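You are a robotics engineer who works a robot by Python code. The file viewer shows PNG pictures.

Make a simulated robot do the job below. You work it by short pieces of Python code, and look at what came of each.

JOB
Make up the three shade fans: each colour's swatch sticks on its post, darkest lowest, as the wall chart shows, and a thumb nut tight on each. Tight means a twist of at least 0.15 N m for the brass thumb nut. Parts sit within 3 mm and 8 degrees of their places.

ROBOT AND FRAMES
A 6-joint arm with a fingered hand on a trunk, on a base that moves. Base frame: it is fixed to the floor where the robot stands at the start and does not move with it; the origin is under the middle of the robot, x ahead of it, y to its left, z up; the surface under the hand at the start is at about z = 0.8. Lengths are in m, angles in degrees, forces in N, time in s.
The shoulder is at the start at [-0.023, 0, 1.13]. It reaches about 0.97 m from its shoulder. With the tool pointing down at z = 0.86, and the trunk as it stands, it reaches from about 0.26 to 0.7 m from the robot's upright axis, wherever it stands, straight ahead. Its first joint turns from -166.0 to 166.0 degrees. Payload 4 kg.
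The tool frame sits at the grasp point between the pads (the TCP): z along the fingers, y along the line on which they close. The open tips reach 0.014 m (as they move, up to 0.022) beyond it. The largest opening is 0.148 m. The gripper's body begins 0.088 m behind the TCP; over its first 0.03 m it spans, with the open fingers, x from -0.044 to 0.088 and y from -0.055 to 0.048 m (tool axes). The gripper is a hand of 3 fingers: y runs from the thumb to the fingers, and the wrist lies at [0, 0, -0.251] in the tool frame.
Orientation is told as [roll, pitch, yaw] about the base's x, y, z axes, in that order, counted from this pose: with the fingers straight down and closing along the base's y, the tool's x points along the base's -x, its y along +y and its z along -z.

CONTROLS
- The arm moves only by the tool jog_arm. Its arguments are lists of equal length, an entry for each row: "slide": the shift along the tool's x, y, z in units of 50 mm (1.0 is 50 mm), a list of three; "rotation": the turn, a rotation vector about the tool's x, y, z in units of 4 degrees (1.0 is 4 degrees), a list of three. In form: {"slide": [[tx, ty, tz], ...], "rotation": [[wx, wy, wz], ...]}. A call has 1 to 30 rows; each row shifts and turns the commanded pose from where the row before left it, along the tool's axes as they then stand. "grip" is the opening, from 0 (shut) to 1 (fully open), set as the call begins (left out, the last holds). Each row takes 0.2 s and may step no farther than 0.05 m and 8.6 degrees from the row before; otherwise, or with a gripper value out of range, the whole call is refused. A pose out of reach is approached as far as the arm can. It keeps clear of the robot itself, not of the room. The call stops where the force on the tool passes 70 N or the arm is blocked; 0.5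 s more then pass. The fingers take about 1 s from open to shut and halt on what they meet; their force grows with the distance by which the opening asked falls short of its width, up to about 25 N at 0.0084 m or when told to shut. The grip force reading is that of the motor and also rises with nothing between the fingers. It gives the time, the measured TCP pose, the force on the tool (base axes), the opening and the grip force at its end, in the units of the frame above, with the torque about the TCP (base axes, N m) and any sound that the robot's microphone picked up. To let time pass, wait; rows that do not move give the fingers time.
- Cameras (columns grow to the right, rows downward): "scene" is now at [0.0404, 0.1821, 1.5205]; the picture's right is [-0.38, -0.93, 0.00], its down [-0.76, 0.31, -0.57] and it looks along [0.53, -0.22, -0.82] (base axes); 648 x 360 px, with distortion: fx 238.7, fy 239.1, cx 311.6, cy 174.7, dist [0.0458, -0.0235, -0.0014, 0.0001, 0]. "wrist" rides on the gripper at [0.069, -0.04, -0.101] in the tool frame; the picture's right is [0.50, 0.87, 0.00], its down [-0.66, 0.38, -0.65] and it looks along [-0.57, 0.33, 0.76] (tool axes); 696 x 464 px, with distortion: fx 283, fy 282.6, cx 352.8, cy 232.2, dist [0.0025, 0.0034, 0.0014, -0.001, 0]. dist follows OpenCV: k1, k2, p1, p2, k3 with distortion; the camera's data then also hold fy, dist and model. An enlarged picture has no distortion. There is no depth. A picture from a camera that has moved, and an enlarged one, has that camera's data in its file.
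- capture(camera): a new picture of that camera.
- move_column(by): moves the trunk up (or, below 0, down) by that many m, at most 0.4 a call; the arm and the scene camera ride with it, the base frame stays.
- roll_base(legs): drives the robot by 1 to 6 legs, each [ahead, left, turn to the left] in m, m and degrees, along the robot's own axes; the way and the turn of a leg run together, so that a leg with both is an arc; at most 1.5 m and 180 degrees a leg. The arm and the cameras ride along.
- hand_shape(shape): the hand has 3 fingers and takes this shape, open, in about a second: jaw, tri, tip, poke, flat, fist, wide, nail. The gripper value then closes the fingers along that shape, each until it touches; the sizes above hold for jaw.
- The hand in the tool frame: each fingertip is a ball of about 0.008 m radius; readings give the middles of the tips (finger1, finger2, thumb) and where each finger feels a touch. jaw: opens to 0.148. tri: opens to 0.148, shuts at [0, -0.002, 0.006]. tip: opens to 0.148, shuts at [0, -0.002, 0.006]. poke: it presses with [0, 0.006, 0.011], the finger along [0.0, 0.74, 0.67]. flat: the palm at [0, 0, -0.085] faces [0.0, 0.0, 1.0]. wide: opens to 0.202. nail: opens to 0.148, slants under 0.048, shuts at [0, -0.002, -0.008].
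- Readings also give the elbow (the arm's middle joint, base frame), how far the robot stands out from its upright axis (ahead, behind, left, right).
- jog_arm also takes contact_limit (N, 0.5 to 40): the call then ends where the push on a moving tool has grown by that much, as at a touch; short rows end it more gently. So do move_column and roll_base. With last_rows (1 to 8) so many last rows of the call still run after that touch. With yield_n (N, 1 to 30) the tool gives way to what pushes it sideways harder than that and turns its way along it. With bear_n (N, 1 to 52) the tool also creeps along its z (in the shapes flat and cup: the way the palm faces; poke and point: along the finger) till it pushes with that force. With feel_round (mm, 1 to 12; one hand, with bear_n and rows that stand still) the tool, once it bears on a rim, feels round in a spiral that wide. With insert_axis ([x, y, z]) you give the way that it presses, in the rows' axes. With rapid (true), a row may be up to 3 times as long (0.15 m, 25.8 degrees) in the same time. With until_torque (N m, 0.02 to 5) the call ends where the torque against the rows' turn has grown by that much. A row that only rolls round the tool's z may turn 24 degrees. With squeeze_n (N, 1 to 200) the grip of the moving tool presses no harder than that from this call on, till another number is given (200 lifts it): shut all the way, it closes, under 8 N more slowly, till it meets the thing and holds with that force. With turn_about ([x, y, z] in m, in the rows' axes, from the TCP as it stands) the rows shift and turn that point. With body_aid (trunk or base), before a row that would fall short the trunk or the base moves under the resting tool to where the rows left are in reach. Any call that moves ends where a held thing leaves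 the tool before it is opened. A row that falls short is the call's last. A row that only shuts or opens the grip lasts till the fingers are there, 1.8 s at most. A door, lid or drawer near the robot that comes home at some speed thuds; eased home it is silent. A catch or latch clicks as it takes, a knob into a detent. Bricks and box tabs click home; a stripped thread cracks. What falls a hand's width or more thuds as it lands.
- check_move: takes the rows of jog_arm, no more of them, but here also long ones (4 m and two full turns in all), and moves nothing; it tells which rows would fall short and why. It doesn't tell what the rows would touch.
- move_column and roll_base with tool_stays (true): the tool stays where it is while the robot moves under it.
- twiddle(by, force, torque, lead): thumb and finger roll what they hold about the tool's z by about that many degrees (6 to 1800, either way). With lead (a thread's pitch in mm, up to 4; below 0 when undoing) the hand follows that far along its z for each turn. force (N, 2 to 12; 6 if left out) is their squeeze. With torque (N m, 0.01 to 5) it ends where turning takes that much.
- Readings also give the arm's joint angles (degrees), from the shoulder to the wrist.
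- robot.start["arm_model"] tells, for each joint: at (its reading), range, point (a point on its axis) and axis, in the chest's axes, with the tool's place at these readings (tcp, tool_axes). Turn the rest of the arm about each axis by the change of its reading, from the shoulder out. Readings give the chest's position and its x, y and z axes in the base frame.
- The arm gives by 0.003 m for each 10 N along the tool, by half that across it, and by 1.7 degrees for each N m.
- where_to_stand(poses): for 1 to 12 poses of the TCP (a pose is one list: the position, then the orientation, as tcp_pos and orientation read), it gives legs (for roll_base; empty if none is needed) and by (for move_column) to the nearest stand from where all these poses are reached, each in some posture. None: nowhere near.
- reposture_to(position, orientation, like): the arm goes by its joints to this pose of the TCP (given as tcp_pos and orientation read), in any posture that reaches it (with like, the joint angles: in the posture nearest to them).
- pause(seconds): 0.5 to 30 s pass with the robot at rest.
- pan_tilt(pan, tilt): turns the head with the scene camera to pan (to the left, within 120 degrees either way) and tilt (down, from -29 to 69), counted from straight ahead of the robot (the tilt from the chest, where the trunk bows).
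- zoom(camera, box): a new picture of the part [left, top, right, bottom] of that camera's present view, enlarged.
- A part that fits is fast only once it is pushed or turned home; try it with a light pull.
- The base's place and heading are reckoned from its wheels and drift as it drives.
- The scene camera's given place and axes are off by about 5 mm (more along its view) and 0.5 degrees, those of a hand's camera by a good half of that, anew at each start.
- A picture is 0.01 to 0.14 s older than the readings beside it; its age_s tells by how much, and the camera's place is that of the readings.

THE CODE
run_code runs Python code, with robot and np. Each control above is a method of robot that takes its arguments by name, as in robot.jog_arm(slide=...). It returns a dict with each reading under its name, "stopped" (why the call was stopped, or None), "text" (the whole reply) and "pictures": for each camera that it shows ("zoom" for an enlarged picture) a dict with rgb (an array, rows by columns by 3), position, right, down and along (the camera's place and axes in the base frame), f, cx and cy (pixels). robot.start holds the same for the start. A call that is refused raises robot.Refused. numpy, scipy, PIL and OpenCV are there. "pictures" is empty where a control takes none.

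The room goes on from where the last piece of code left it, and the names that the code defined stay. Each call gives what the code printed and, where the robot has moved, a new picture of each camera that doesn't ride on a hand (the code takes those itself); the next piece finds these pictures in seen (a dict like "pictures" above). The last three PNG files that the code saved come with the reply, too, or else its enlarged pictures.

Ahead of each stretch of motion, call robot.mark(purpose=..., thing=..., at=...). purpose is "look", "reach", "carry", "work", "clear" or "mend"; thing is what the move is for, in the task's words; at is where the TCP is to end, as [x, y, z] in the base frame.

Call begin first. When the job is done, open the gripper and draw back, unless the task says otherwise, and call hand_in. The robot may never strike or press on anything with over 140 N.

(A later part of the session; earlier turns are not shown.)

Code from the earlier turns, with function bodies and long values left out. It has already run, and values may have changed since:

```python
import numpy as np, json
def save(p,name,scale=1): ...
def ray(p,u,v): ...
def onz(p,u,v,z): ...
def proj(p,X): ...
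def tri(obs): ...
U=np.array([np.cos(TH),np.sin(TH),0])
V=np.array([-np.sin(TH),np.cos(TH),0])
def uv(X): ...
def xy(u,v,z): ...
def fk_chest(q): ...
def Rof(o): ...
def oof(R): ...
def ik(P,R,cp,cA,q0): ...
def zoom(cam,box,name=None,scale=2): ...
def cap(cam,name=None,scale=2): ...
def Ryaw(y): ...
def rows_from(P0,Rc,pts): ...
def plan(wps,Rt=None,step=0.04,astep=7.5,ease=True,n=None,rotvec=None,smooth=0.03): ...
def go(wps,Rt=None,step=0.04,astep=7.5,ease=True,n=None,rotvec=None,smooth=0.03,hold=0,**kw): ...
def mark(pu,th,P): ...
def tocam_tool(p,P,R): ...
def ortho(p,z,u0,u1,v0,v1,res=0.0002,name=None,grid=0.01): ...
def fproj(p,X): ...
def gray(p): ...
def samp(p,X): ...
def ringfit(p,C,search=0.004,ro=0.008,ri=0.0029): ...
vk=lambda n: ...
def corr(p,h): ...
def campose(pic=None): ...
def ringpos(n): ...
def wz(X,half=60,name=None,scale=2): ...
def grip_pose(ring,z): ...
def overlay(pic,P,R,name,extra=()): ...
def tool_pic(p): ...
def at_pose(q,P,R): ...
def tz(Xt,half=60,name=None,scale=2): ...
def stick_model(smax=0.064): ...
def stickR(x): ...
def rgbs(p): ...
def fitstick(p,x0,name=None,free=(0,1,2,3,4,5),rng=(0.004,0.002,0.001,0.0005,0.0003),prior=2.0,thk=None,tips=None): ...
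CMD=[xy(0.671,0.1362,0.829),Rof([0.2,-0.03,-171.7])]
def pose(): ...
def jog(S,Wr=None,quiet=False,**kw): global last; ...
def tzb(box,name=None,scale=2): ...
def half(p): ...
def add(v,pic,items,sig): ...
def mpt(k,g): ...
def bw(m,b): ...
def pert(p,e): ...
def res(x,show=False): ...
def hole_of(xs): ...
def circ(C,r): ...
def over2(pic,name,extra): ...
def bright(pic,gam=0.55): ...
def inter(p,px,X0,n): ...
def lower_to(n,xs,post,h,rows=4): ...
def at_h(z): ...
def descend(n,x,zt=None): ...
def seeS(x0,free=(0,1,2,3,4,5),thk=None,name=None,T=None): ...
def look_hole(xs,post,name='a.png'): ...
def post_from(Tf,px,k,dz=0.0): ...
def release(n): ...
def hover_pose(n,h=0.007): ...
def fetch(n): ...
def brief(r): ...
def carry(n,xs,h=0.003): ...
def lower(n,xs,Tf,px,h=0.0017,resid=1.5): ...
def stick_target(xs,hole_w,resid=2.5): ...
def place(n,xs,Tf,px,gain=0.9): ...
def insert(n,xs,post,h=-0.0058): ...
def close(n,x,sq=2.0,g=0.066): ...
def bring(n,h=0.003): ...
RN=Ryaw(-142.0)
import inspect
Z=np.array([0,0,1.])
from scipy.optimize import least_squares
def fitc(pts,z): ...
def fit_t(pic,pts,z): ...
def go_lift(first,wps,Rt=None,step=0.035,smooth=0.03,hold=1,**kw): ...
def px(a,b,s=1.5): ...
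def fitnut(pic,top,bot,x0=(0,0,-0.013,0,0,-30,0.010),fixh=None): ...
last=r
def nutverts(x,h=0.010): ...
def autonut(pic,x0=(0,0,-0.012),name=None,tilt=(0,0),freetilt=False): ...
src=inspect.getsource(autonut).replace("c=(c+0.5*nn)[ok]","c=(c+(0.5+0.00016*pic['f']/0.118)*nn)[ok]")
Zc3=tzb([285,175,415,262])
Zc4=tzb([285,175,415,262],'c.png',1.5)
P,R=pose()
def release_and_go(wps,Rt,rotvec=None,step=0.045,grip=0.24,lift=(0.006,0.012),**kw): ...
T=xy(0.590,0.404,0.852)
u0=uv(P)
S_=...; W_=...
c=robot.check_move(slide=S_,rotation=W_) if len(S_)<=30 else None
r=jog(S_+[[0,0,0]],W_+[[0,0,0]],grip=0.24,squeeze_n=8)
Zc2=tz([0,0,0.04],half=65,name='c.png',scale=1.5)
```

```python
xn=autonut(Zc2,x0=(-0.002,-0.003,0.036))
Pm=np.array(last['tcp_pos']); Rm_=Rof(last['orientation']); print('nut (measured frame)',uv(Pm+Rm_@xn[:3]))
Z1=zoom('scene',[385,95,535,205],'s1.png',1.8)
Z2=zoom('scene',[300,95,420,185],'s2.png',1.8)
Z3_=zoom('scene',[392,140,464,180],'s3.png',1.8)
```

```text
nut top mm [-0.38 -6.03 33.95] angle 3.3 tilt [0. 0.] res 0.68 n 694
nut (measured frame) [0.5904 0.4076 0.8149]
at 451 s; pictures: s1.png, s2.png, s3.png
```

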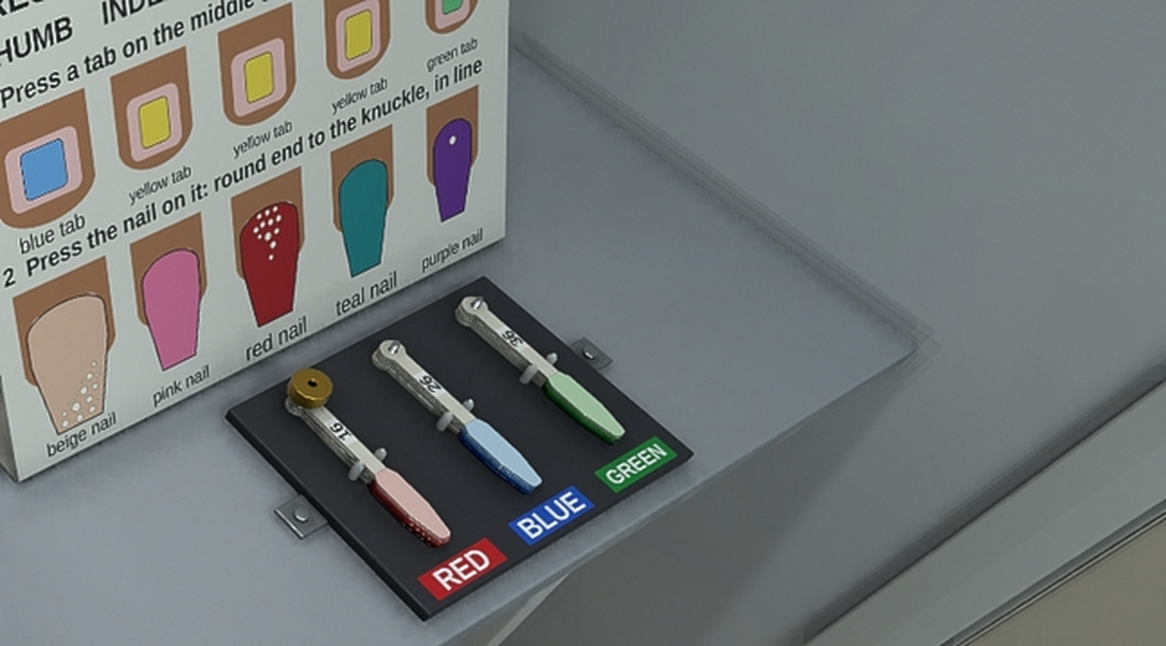

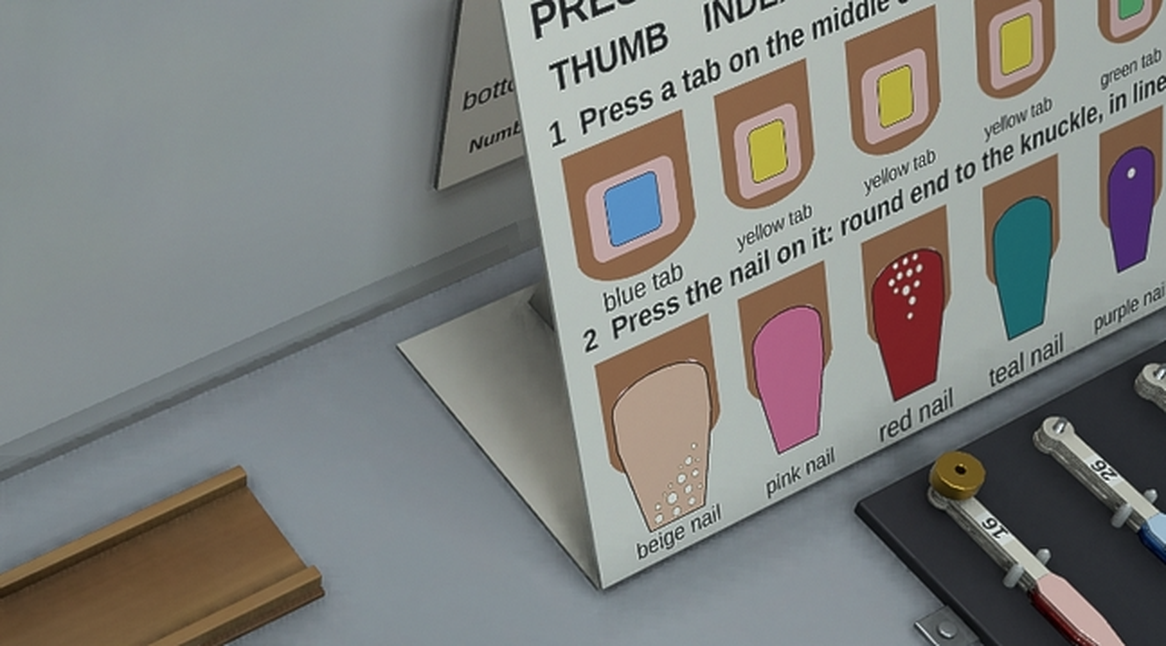

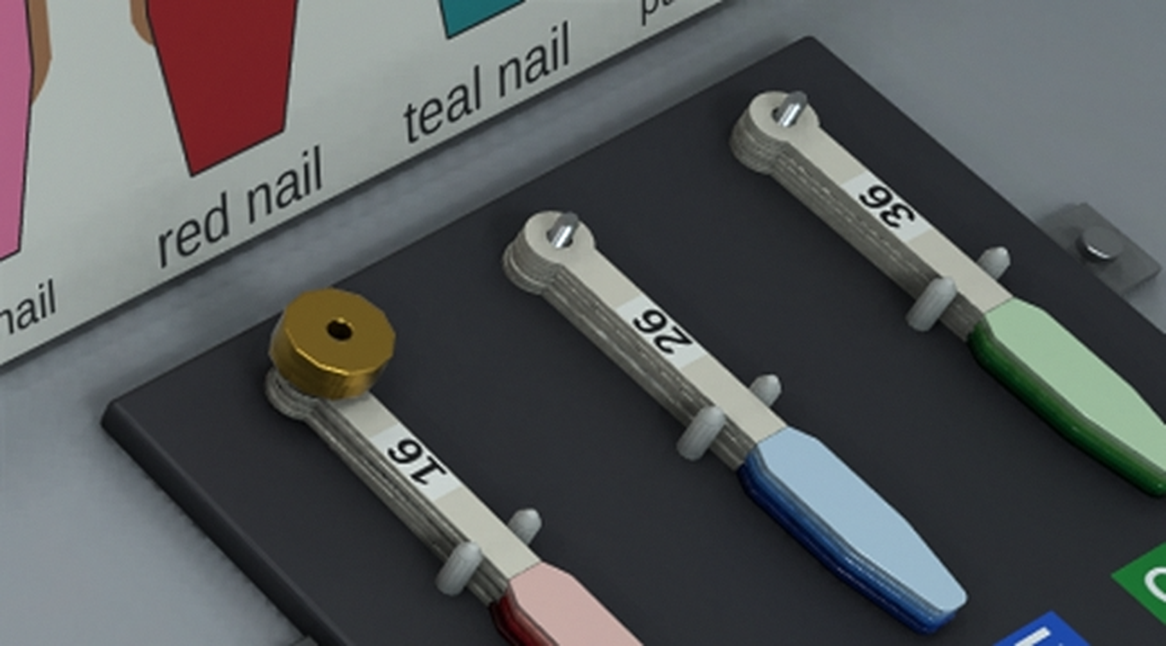

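```python
P,R=pose()
d=xn[:3]-np.array([0,0,-0.0118])
T=P+R@d
mark('reach','thumb nut',T)
S_,W_=rows_from(P,R,[(P+R@np.array([d[0]*0.7,d[1]*0.7,0.005]),R),(P+R@np.array([d[0],d[1],0.016]),R),(P+R@np.array([d[0],d[1],0.028]),R),(P+R@np.array([d[0],d[1],0.038]),R),(P+R@np.array([d[0],d[1],d[2]-0.002]),R),(T,R),(T,R)])
r=jog(S_,W_)
print(r['tcp_pos'],r['orientation'])
Zc2=tzb([285,175,415,262]); xn=autonut(Zc2,name='c.png')
```

```text
t 452.9 cmd [0.5866 0.409  0.8062] err [ 2.7502 -0.858  -2.948 ] Fz 0.4 gap 0.0349 gf 0.1 touch [] 
[0.5277, 0.4853, 0.8033] [0.3, 0.3, -142.5]
nut top mm [  0.01   0.73 -10.  ] angle 3.2 tilt [0. 0.] res 0.97 n 859
at 453 s; pictures: scene, c.png
```

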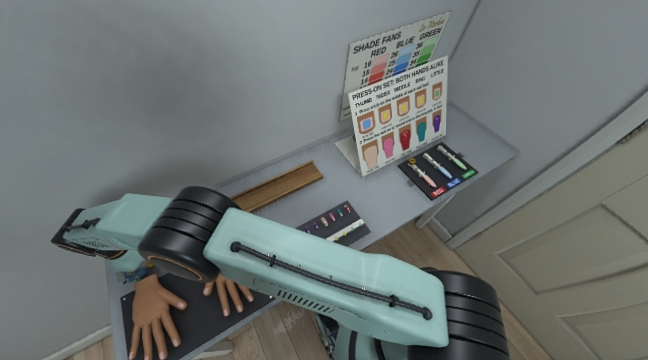

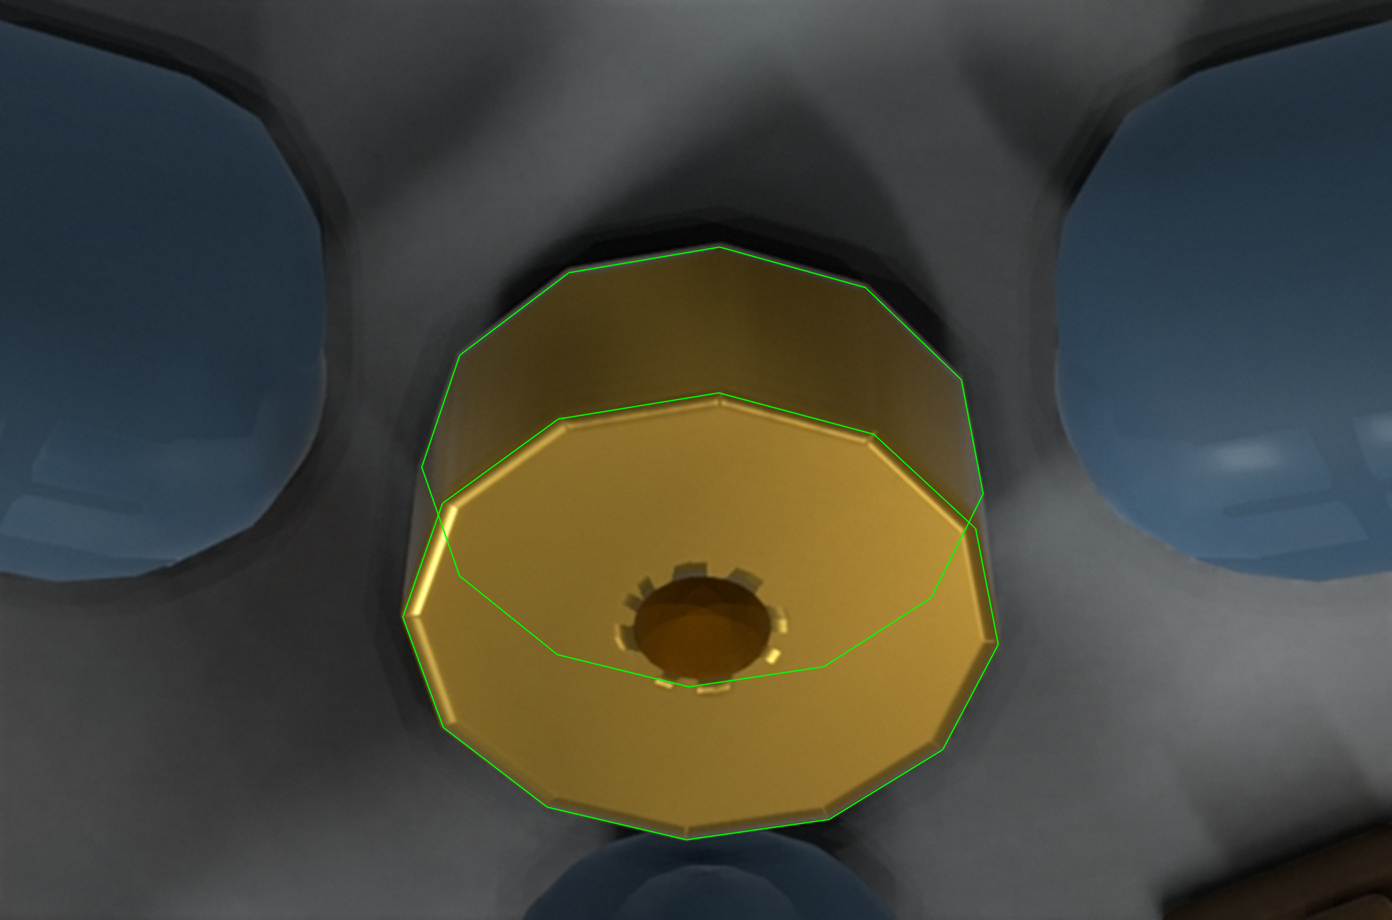

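```python
P,R=pose()
mark('reach','thumb nut',P-np.array([0,0,0.0012]))
r=jog([[0.004,0.010,0.024]]+[[0,0,0]]*3,grip=0.0,squeeze_n=8)
print({k:r.get(k) for k in ('mean force','gripper_force','touch','finger_gap')})
Zc2=tzb([285,175,415,262]); xn=autonut(Zc2,name='c.png')
```

```text
t 454.2 cmd [0.5871 0.4087 0.805 ] err [ 2.9264 -2.0224 -2.448 ] Fz 0.27 gap 0.0214 gf 5.5 touch [True, True, True] 
{'mean force': [-0.16, 0.06, 0.27], 'gripper_force': 5.5, 'touch': [[0.0102, 0.0065, -0.0095], [-0.0097, 0.0072, -0.0078], [0.0006, -0.0119, -0.0091]], 'finger_gap': 0.0214}
nut top mm [ -0.12   0.26 -12.05] angle 3.5 tilt [0. 0.] res 1.14 n 714
at 454 s; pictures: scene, c.png
```

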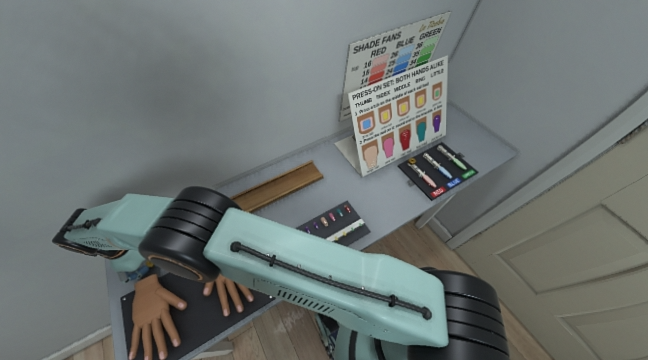

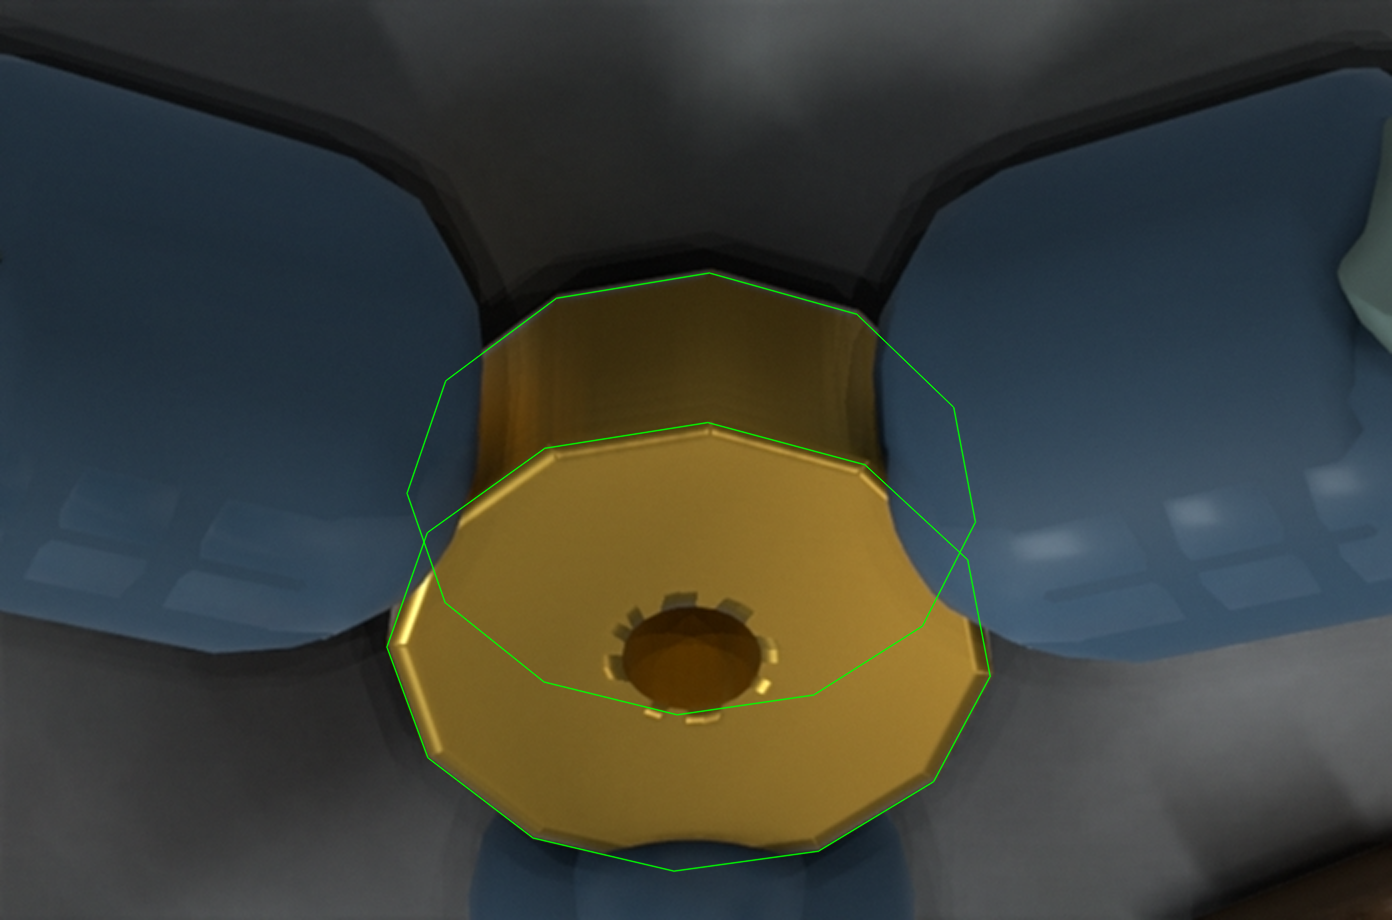

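```python
u0=uv(pose()[0])
T=xy(0.4806,-0.5626,0.8575)
mark('carry','thumb nut',T)
r=go_lift([0.005,0.008],[xy(u0[0],u0[1],0.905),xy(0.54,0.12,0.915),xy(0.460,-0.29,0.895),xy(0.468,-0.545,0.888),T],RN,step=0.047,smooth=0.04)
print(r['tcp_pos'],r['orientation'],r['joint angles'],r.get('sound'))
W=cap('wrist','w.png',1.3)
Zc2=tzb([285,175,415,262]); xn=autonut(Zc2,name='c.png')
Za=tzb([300,135,400,202],'a.png',1.5)
```

```text
t 460.0 cmd [ 0.4806 -0.5626  0.8575] err [-1.4534  0.9132  0.2   ] Fz -0.6 gap 0.0206 gf 5.5 touch [True, True, True] 
[0.5518, -0.4905, 0.8577] [0.2, 0.3, -142.5] [45.5, 49.4, 0.0, 78.3, 7.5, 47.1, 2.2] None
nut top mm [  0.97   0.23 -12.32] angle 4.3 tilt [0. 0.] res 1.82 n 770
at 460 s; pictures: scene, w.png, c.png, a.png
```

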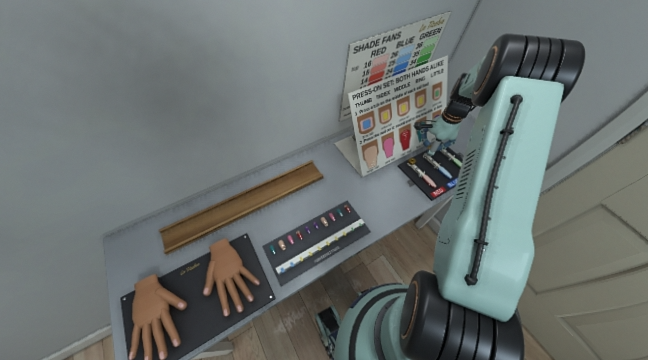

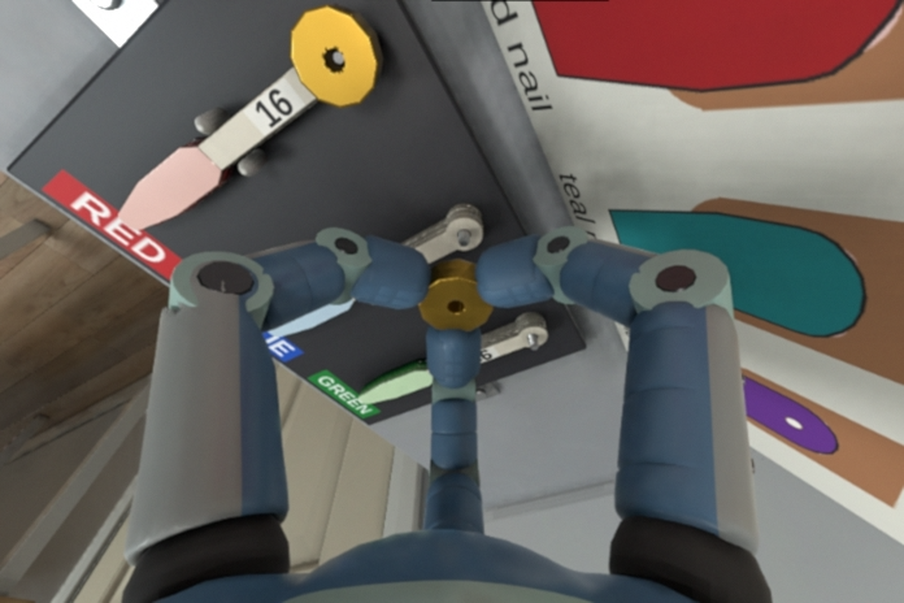

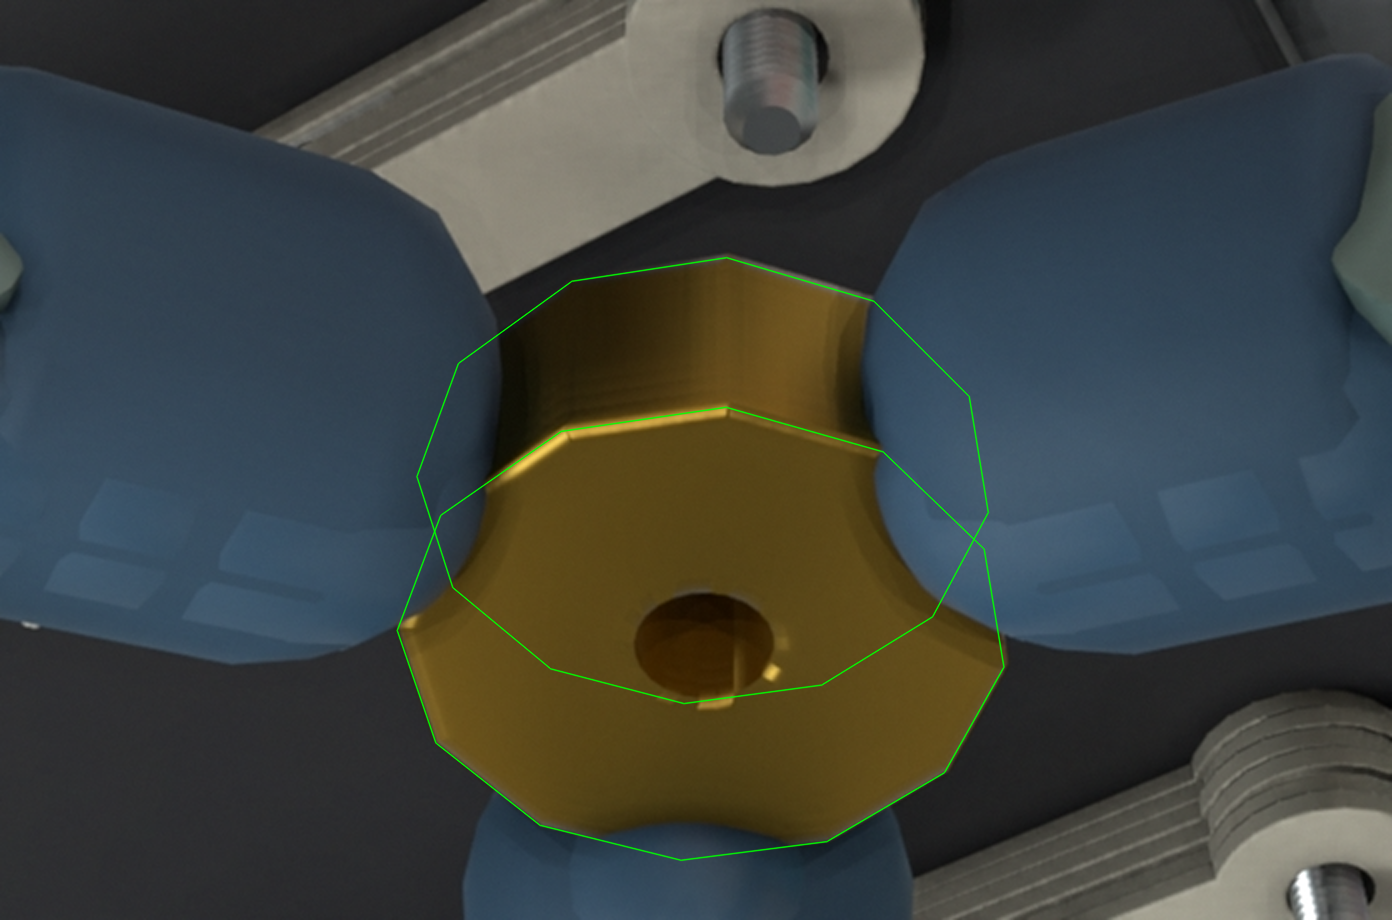

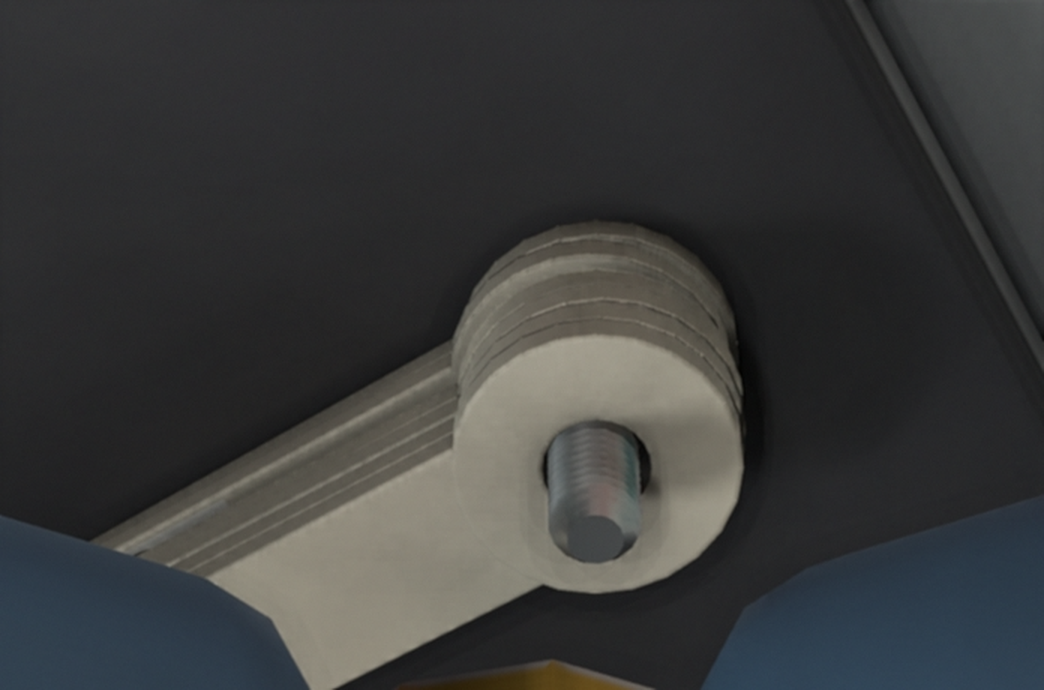

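```python
Zr=tzb([210,0,310,85],'a.png',1.5)
Zg=tzb([370,230,450,283],'b.png',1.5)
Zn2=tzb([305,190,395,260],'c.png',1.5)
print(last['fingertips'],last['touch'])
```

```text
[[0.0159, 0.0086, -0.0088], [-0.0147, 0.0081, -0.0092], [0.0004, -0.018, -0.0086]] [[0.0117, 0.006, -0.0085], [-0.009, 0.0062, -0.0098], [0.0021, -0.0128, -0.0086]]
at 460 s; pictures: a.png, b.png, c.png
```

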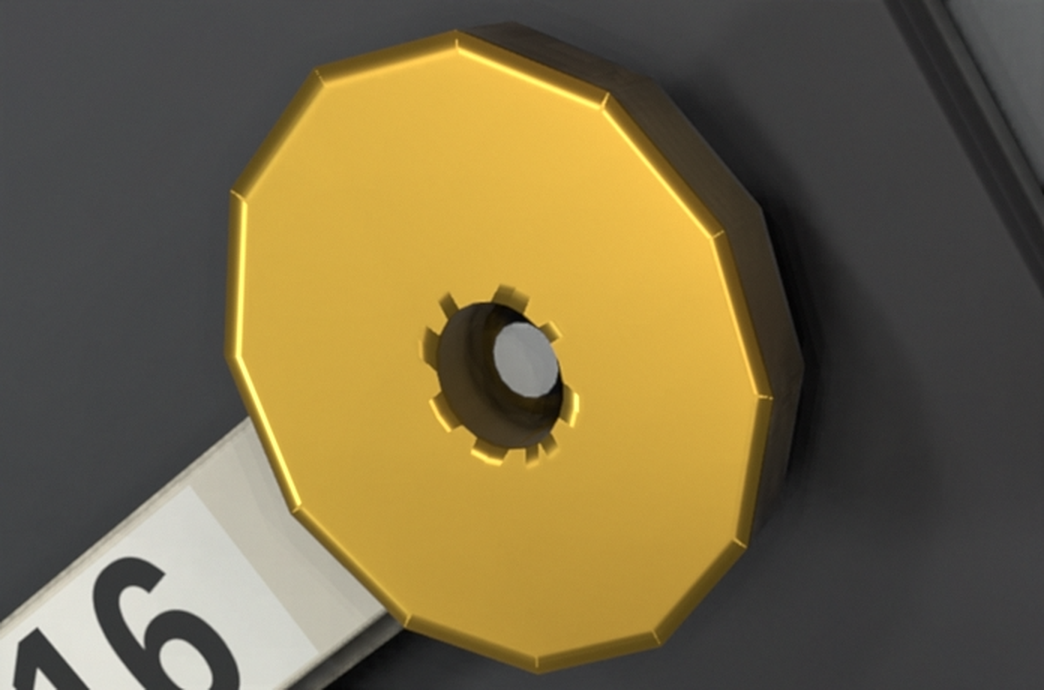

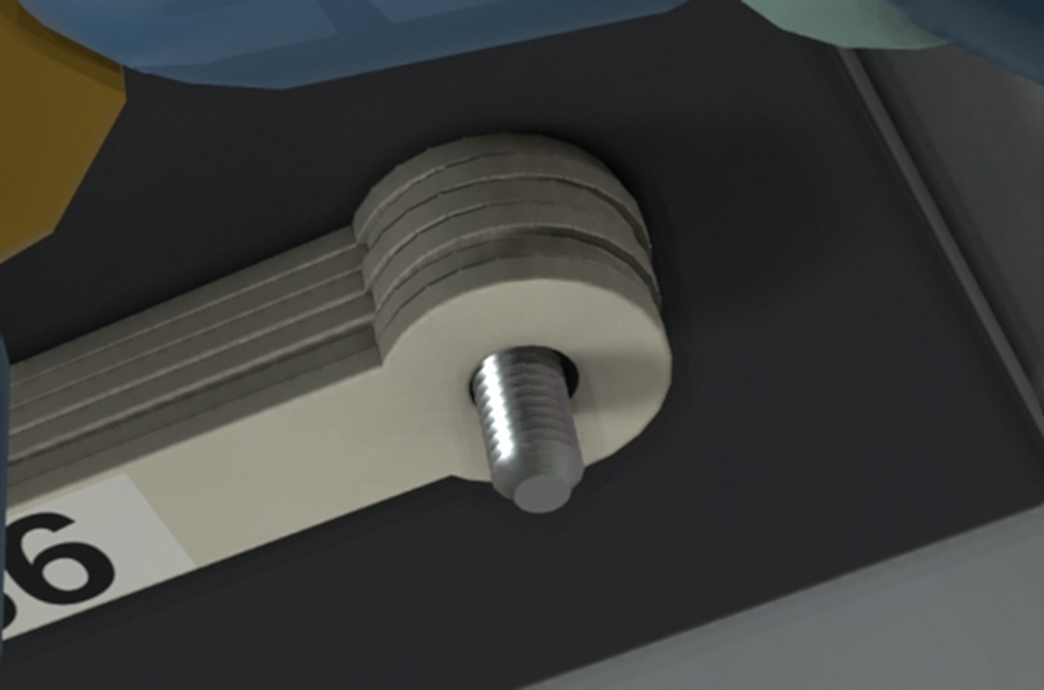

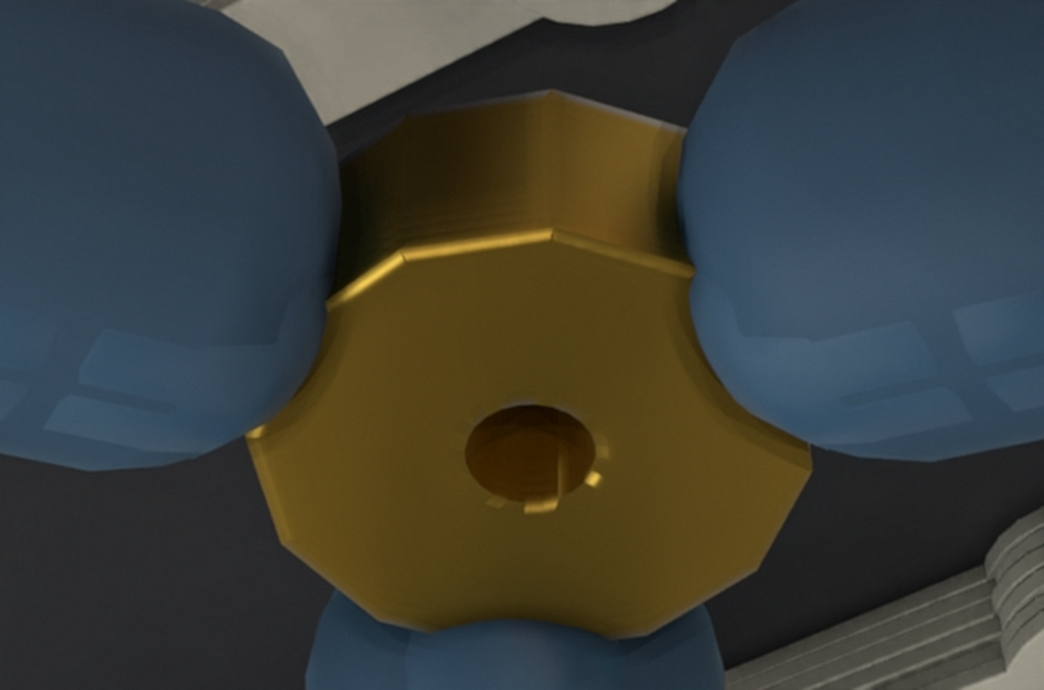

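```python
def posts_fit(obs,Rm):
    """obs: list of (k,pic,pixel); three level post tips 75 mm apart in a row"""
    def model(p):
        o=p[:3]; dv=Rm.T@(np.cos(p[3])*(-V)+np.sin(p[3])*U+p[4]*Z)
        return {k:o+dv*0.075*(k-1) for k in range(3)}
    def f(p):
        m=model(p); return np.r_[np.concatenate([(fproj(pic,m[k])-np.array(q))/pic['f']*1000 for k,pic,q in obs]),p[4]/0.005*0.3]
    s=least_squares(f,[0,0,0.025,0,0],x_scale=[1e-3]*3+[0.01,0.01]); print('fit',s.x*np.array([1e3]*3+[57.3,57.3]),np.round(s.fun,2))
    return model(s.x)
PT=posts_fit([(0,Zr,px(526,359)),(1,Za,px(594,539)),(2,Zg,px(542,493))],Rof(last['orientation']))
print({k:v*1000 for k,v in PT.items()})
tp=[(0,px(553,228)),(-1,px(402,250)),(3,px(812,468)),(4,px(757,570)),(5,px(648,636)),(-3,px(246,435)),(-4,px(281,543)),(-5,px(380,622))]
bt=[(0,px(553,89)),(-1,px(407,113))]
x,e,Bc=fitnut(Zn2,tp,bt,x0=(0,0,-0.012,0,0,-26,0.01)); print(x*np.array([1e3]*3+[1]*3+[1e3]),e,Bc*1000)
x,e,Bc=fitnut(Zn2,tp,bt,x0=(0,0,-0.012,0,0,-26,0.01),fixh=0.010); print(x*np.array([1e3]*3+[1]*3+[1e3]),e,Bc*1000)
# red nut: height over its post tip
tpr=[(k,px(*p_)) for k,p_ in enumerate([(456,30),(611,91),(725,231),(774,398),(747,547),(661,647),(538,674),(404,628),(291,512),(225,357),(231,190),(315,70)])]
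btr=[(0,px(512,21)),(2,px(762,208)),(3,px(805,368))]
xr,e,Br=fitnut(Zr,tpr,btr,x0=(PT[0][0],PT[0][1],PT[0][2]-0.006,0,0,-30,0.01)); print(xr*np.array([1e3]*3+[1]*3+[1e3]),e)
```

```text
fit [ 2.3109  3.1621 27.5156  0.2508  0.058 ] [-0.11  0.07  0.31 -0.19 -0.2   0.12  0.06]
{0: array([ 39.0699, -62.2121,  27.5558]), 1: array([ 2.3109,  3.1621, 27.5156]), 2: array([-34.4481,  68.5362,  27.4754])}
[  1.2715   0.2237 -12.4607   0.0671  -0.6774 -25.6137   9.932 ] 1.7601038186126061 [ 1.1541  0.212  -2.5294]
[  1.2001   0.2625 -12.3754   0.0293  -0.7431 -25.6221  10.    ] 1.8314288342283476 [ 1.0704  0.2574 -2.3762]
[ 39.301  -61.9858  21.6934   0.1068  -0.5138 -26.3001   9.6609] 1.6994911655162923
at 460 s; pictures: none, as the robot has not moved
```

```python
NB=np.array([0.00108,0.00024,0.00055])
P,R=pose()
d=PT[1]-NB-np.array([0,0,0.002]); print(d*1000)
T=P+R@d
mark('carry','thumb nut',T)
S_,W_=rows_from(P,R,[(P+R@np.array([d[0]*0.6,d[1]*0.6,0.004]),R),(P+R@np.array([d[0],d[1],0.013]),R),(P+R@np.array([d[0],d[1],0.021]),R),(T,R),(T,R),(T,R)])
r=jog(S_,W_)
print(r['tcp_pos'],r['orientation'])
PT2={k:v-d for k,v in PT.items()}
def ringpts(X_,r=0.0015): return np.array([X_+np.array([r*np.cos(a),r*np.sin(a),0]) for a in np.linspace(0,2*np.pi,25)])
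Zr=tz(PT2[0],half=50); over2(Zr,'a.png',[ringpts(PT2[0])])
Zg=tz(PT2[2],half=45); over2(Zg,'b.png',[ringpts(PT2[2])])
Zc2=tzb([285,175,415,262]); xn=autonut(Zc2,name='c.png')
```

```text
[ 1.2309  2.9221 24.9656]
t 461.3 cmd [ 0.4831 -0.5645  0.8325] err [-2.0383  0.8377  0.0656] Fz -0.39 gap 0.0204 gf 5.1 touch [True, True, True] 
[0.554, -0.4922, 0.8326] [0.3, 0.3, -142.5]
nut top mm [  1.11   0.3  -12.21] angle 3.9 tilt [0. 0.] res 1.97 n 786
at 461 s; pictures: scene, a.png, b.png, c.png
```

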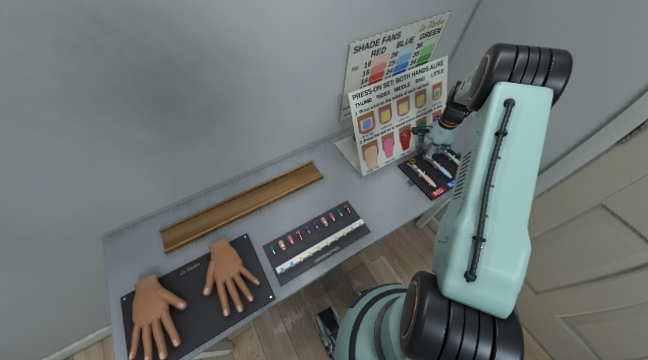

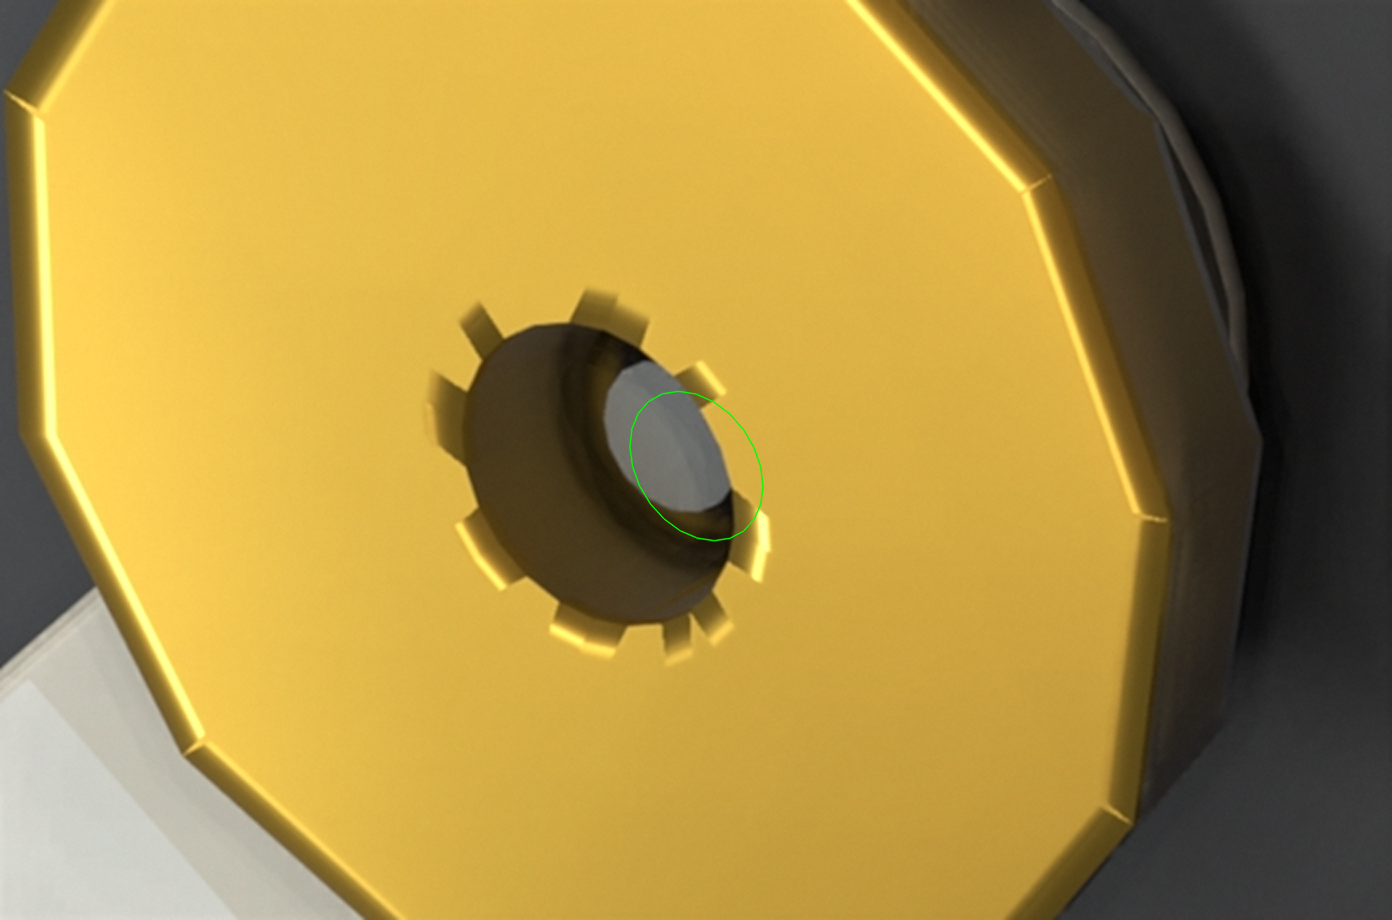

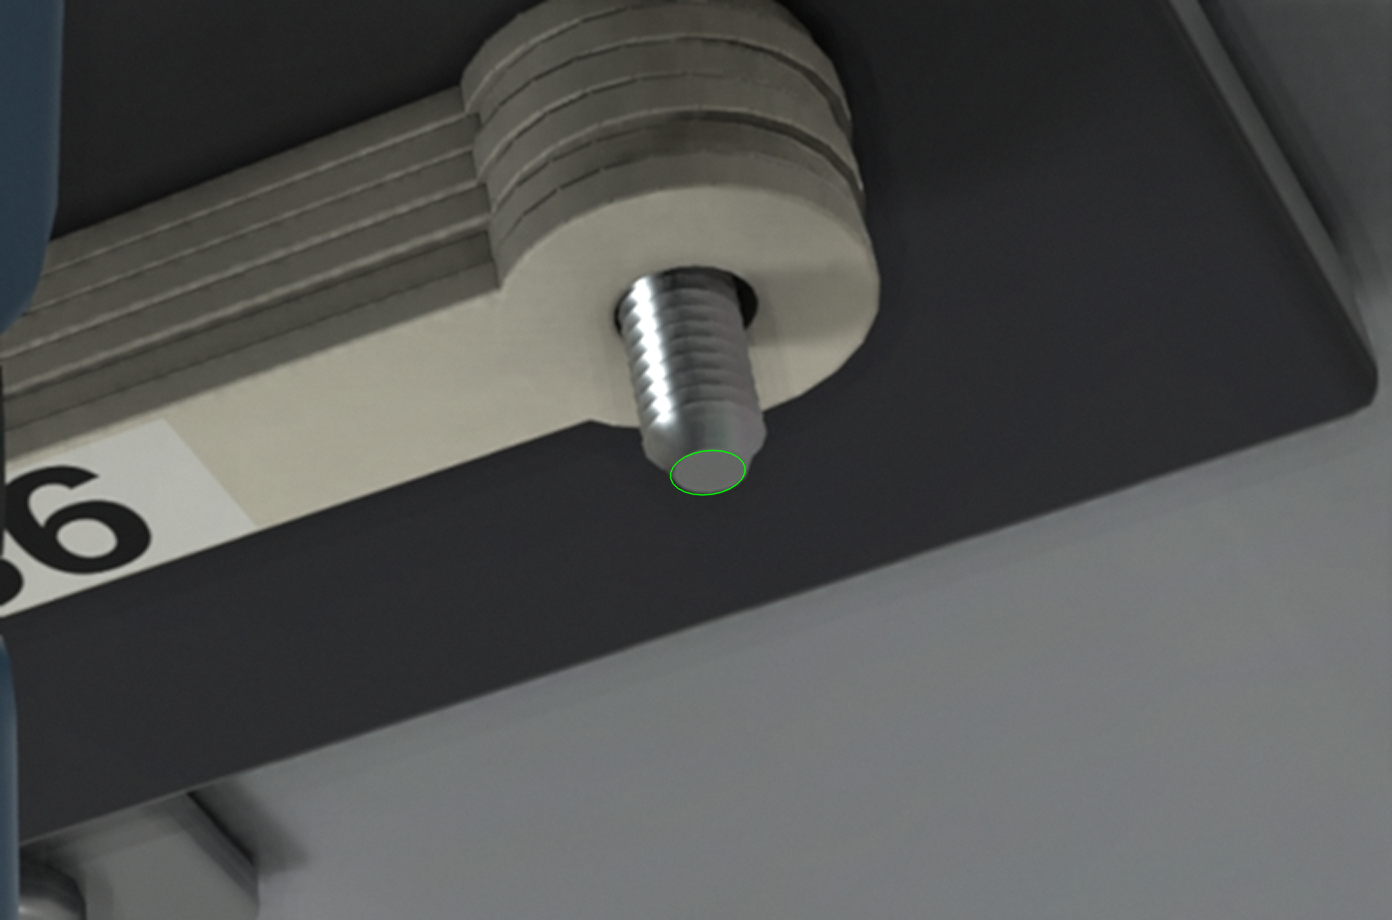

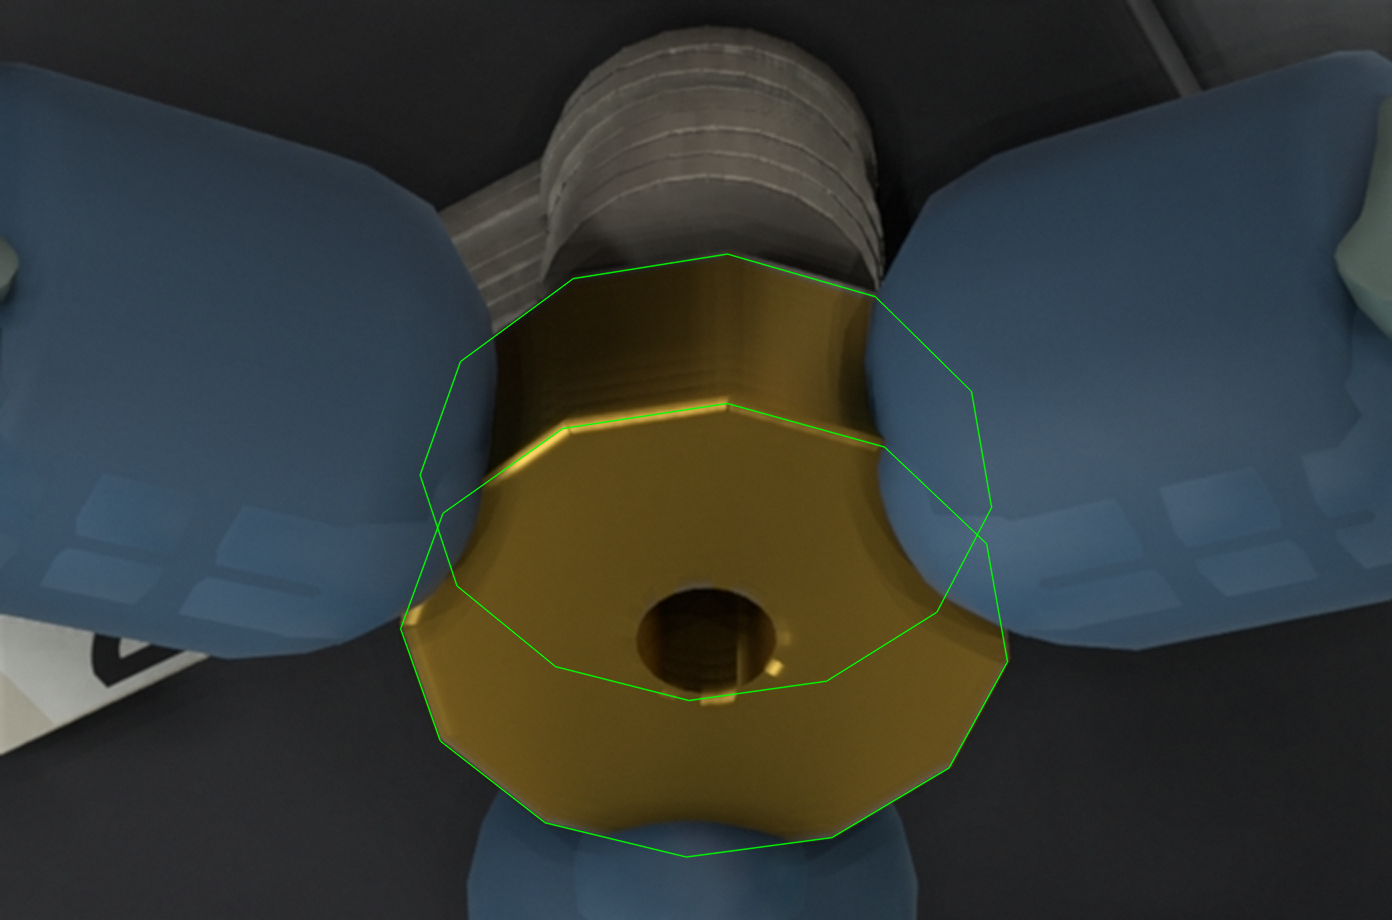

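```python
PT3=posts_fit([(0,Zr,px(670,434,2)),(2,Zg,px(709,471,2))],Rof(last['orientation']))
d=PT3[1]-NB; print(d*1000)
P,R=pose()
mark('carry','thumb nut',P-np.array([0,0,0.0055]))
r=jog([[d[0]/0.05,d[1]/0.05,0.03]]+[[0,0,0.03]]+[[0,0,0.02]]*5,contact_limit=2.0)
print({k:r.get(k) for k in ('force','tcp_pos','orientation','gripper_force','touch','sound')})
dz=P[2]-pose()[0][2]; print('went',dz)
PT4={k:v-np.array([d[0],d[1],dz]) for k,v in PT3.items()}
Zr=tz(PT4[0],half=50); over2(Zr,'a.png',[ringpts(PT4[0])])
Zg=tz(PT4[2],half=45); over2(Zg,'b.png',[ringpts(PT4[2])])
Zc2=tzb([285,175,415,262]); xn=autonut(Zc2,name='c.png')
```

```text
fit [ 1.6958 -0.2433  1.8666  0.2443  0.    ] [-0.  0. -0. -0.  0.]
[ 0.6158 -0.4833  1.3166]
t 463.5 cmd [ 0.4834 -0.5638  0.8265] err [-2.1278 -0.6239  0.    ] Fz -0.5 gap 0.0212 gf 6.5 touch [True, True, True] STOP stopped in row 7: the force on the tool changed by as much as was asked; the commanded pose now lies on the row's line, as far along as the tool got
{'force': [-0.4, 1.0, -0.5], 'tcp_pos': [0.5543, -0.4929, 0.8265], 'orientation': [0.3, 0.3, -142.5], 'gripper_force': 6.5, 'touch': [[0.0116, 0.0062, -0.0056], [-0.0086, 0.0058, -0.0098], [0.0017, -0.013, -0.0093]], 'sound': None}
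went 0.006034397074674791
nut top mm [  1.09   0.09 -12.8 ] angle 3.7 tilt [0. 0.] res 2.06 n 784
at 464 s; pictures: scene, a.png, b.png, c.png
```

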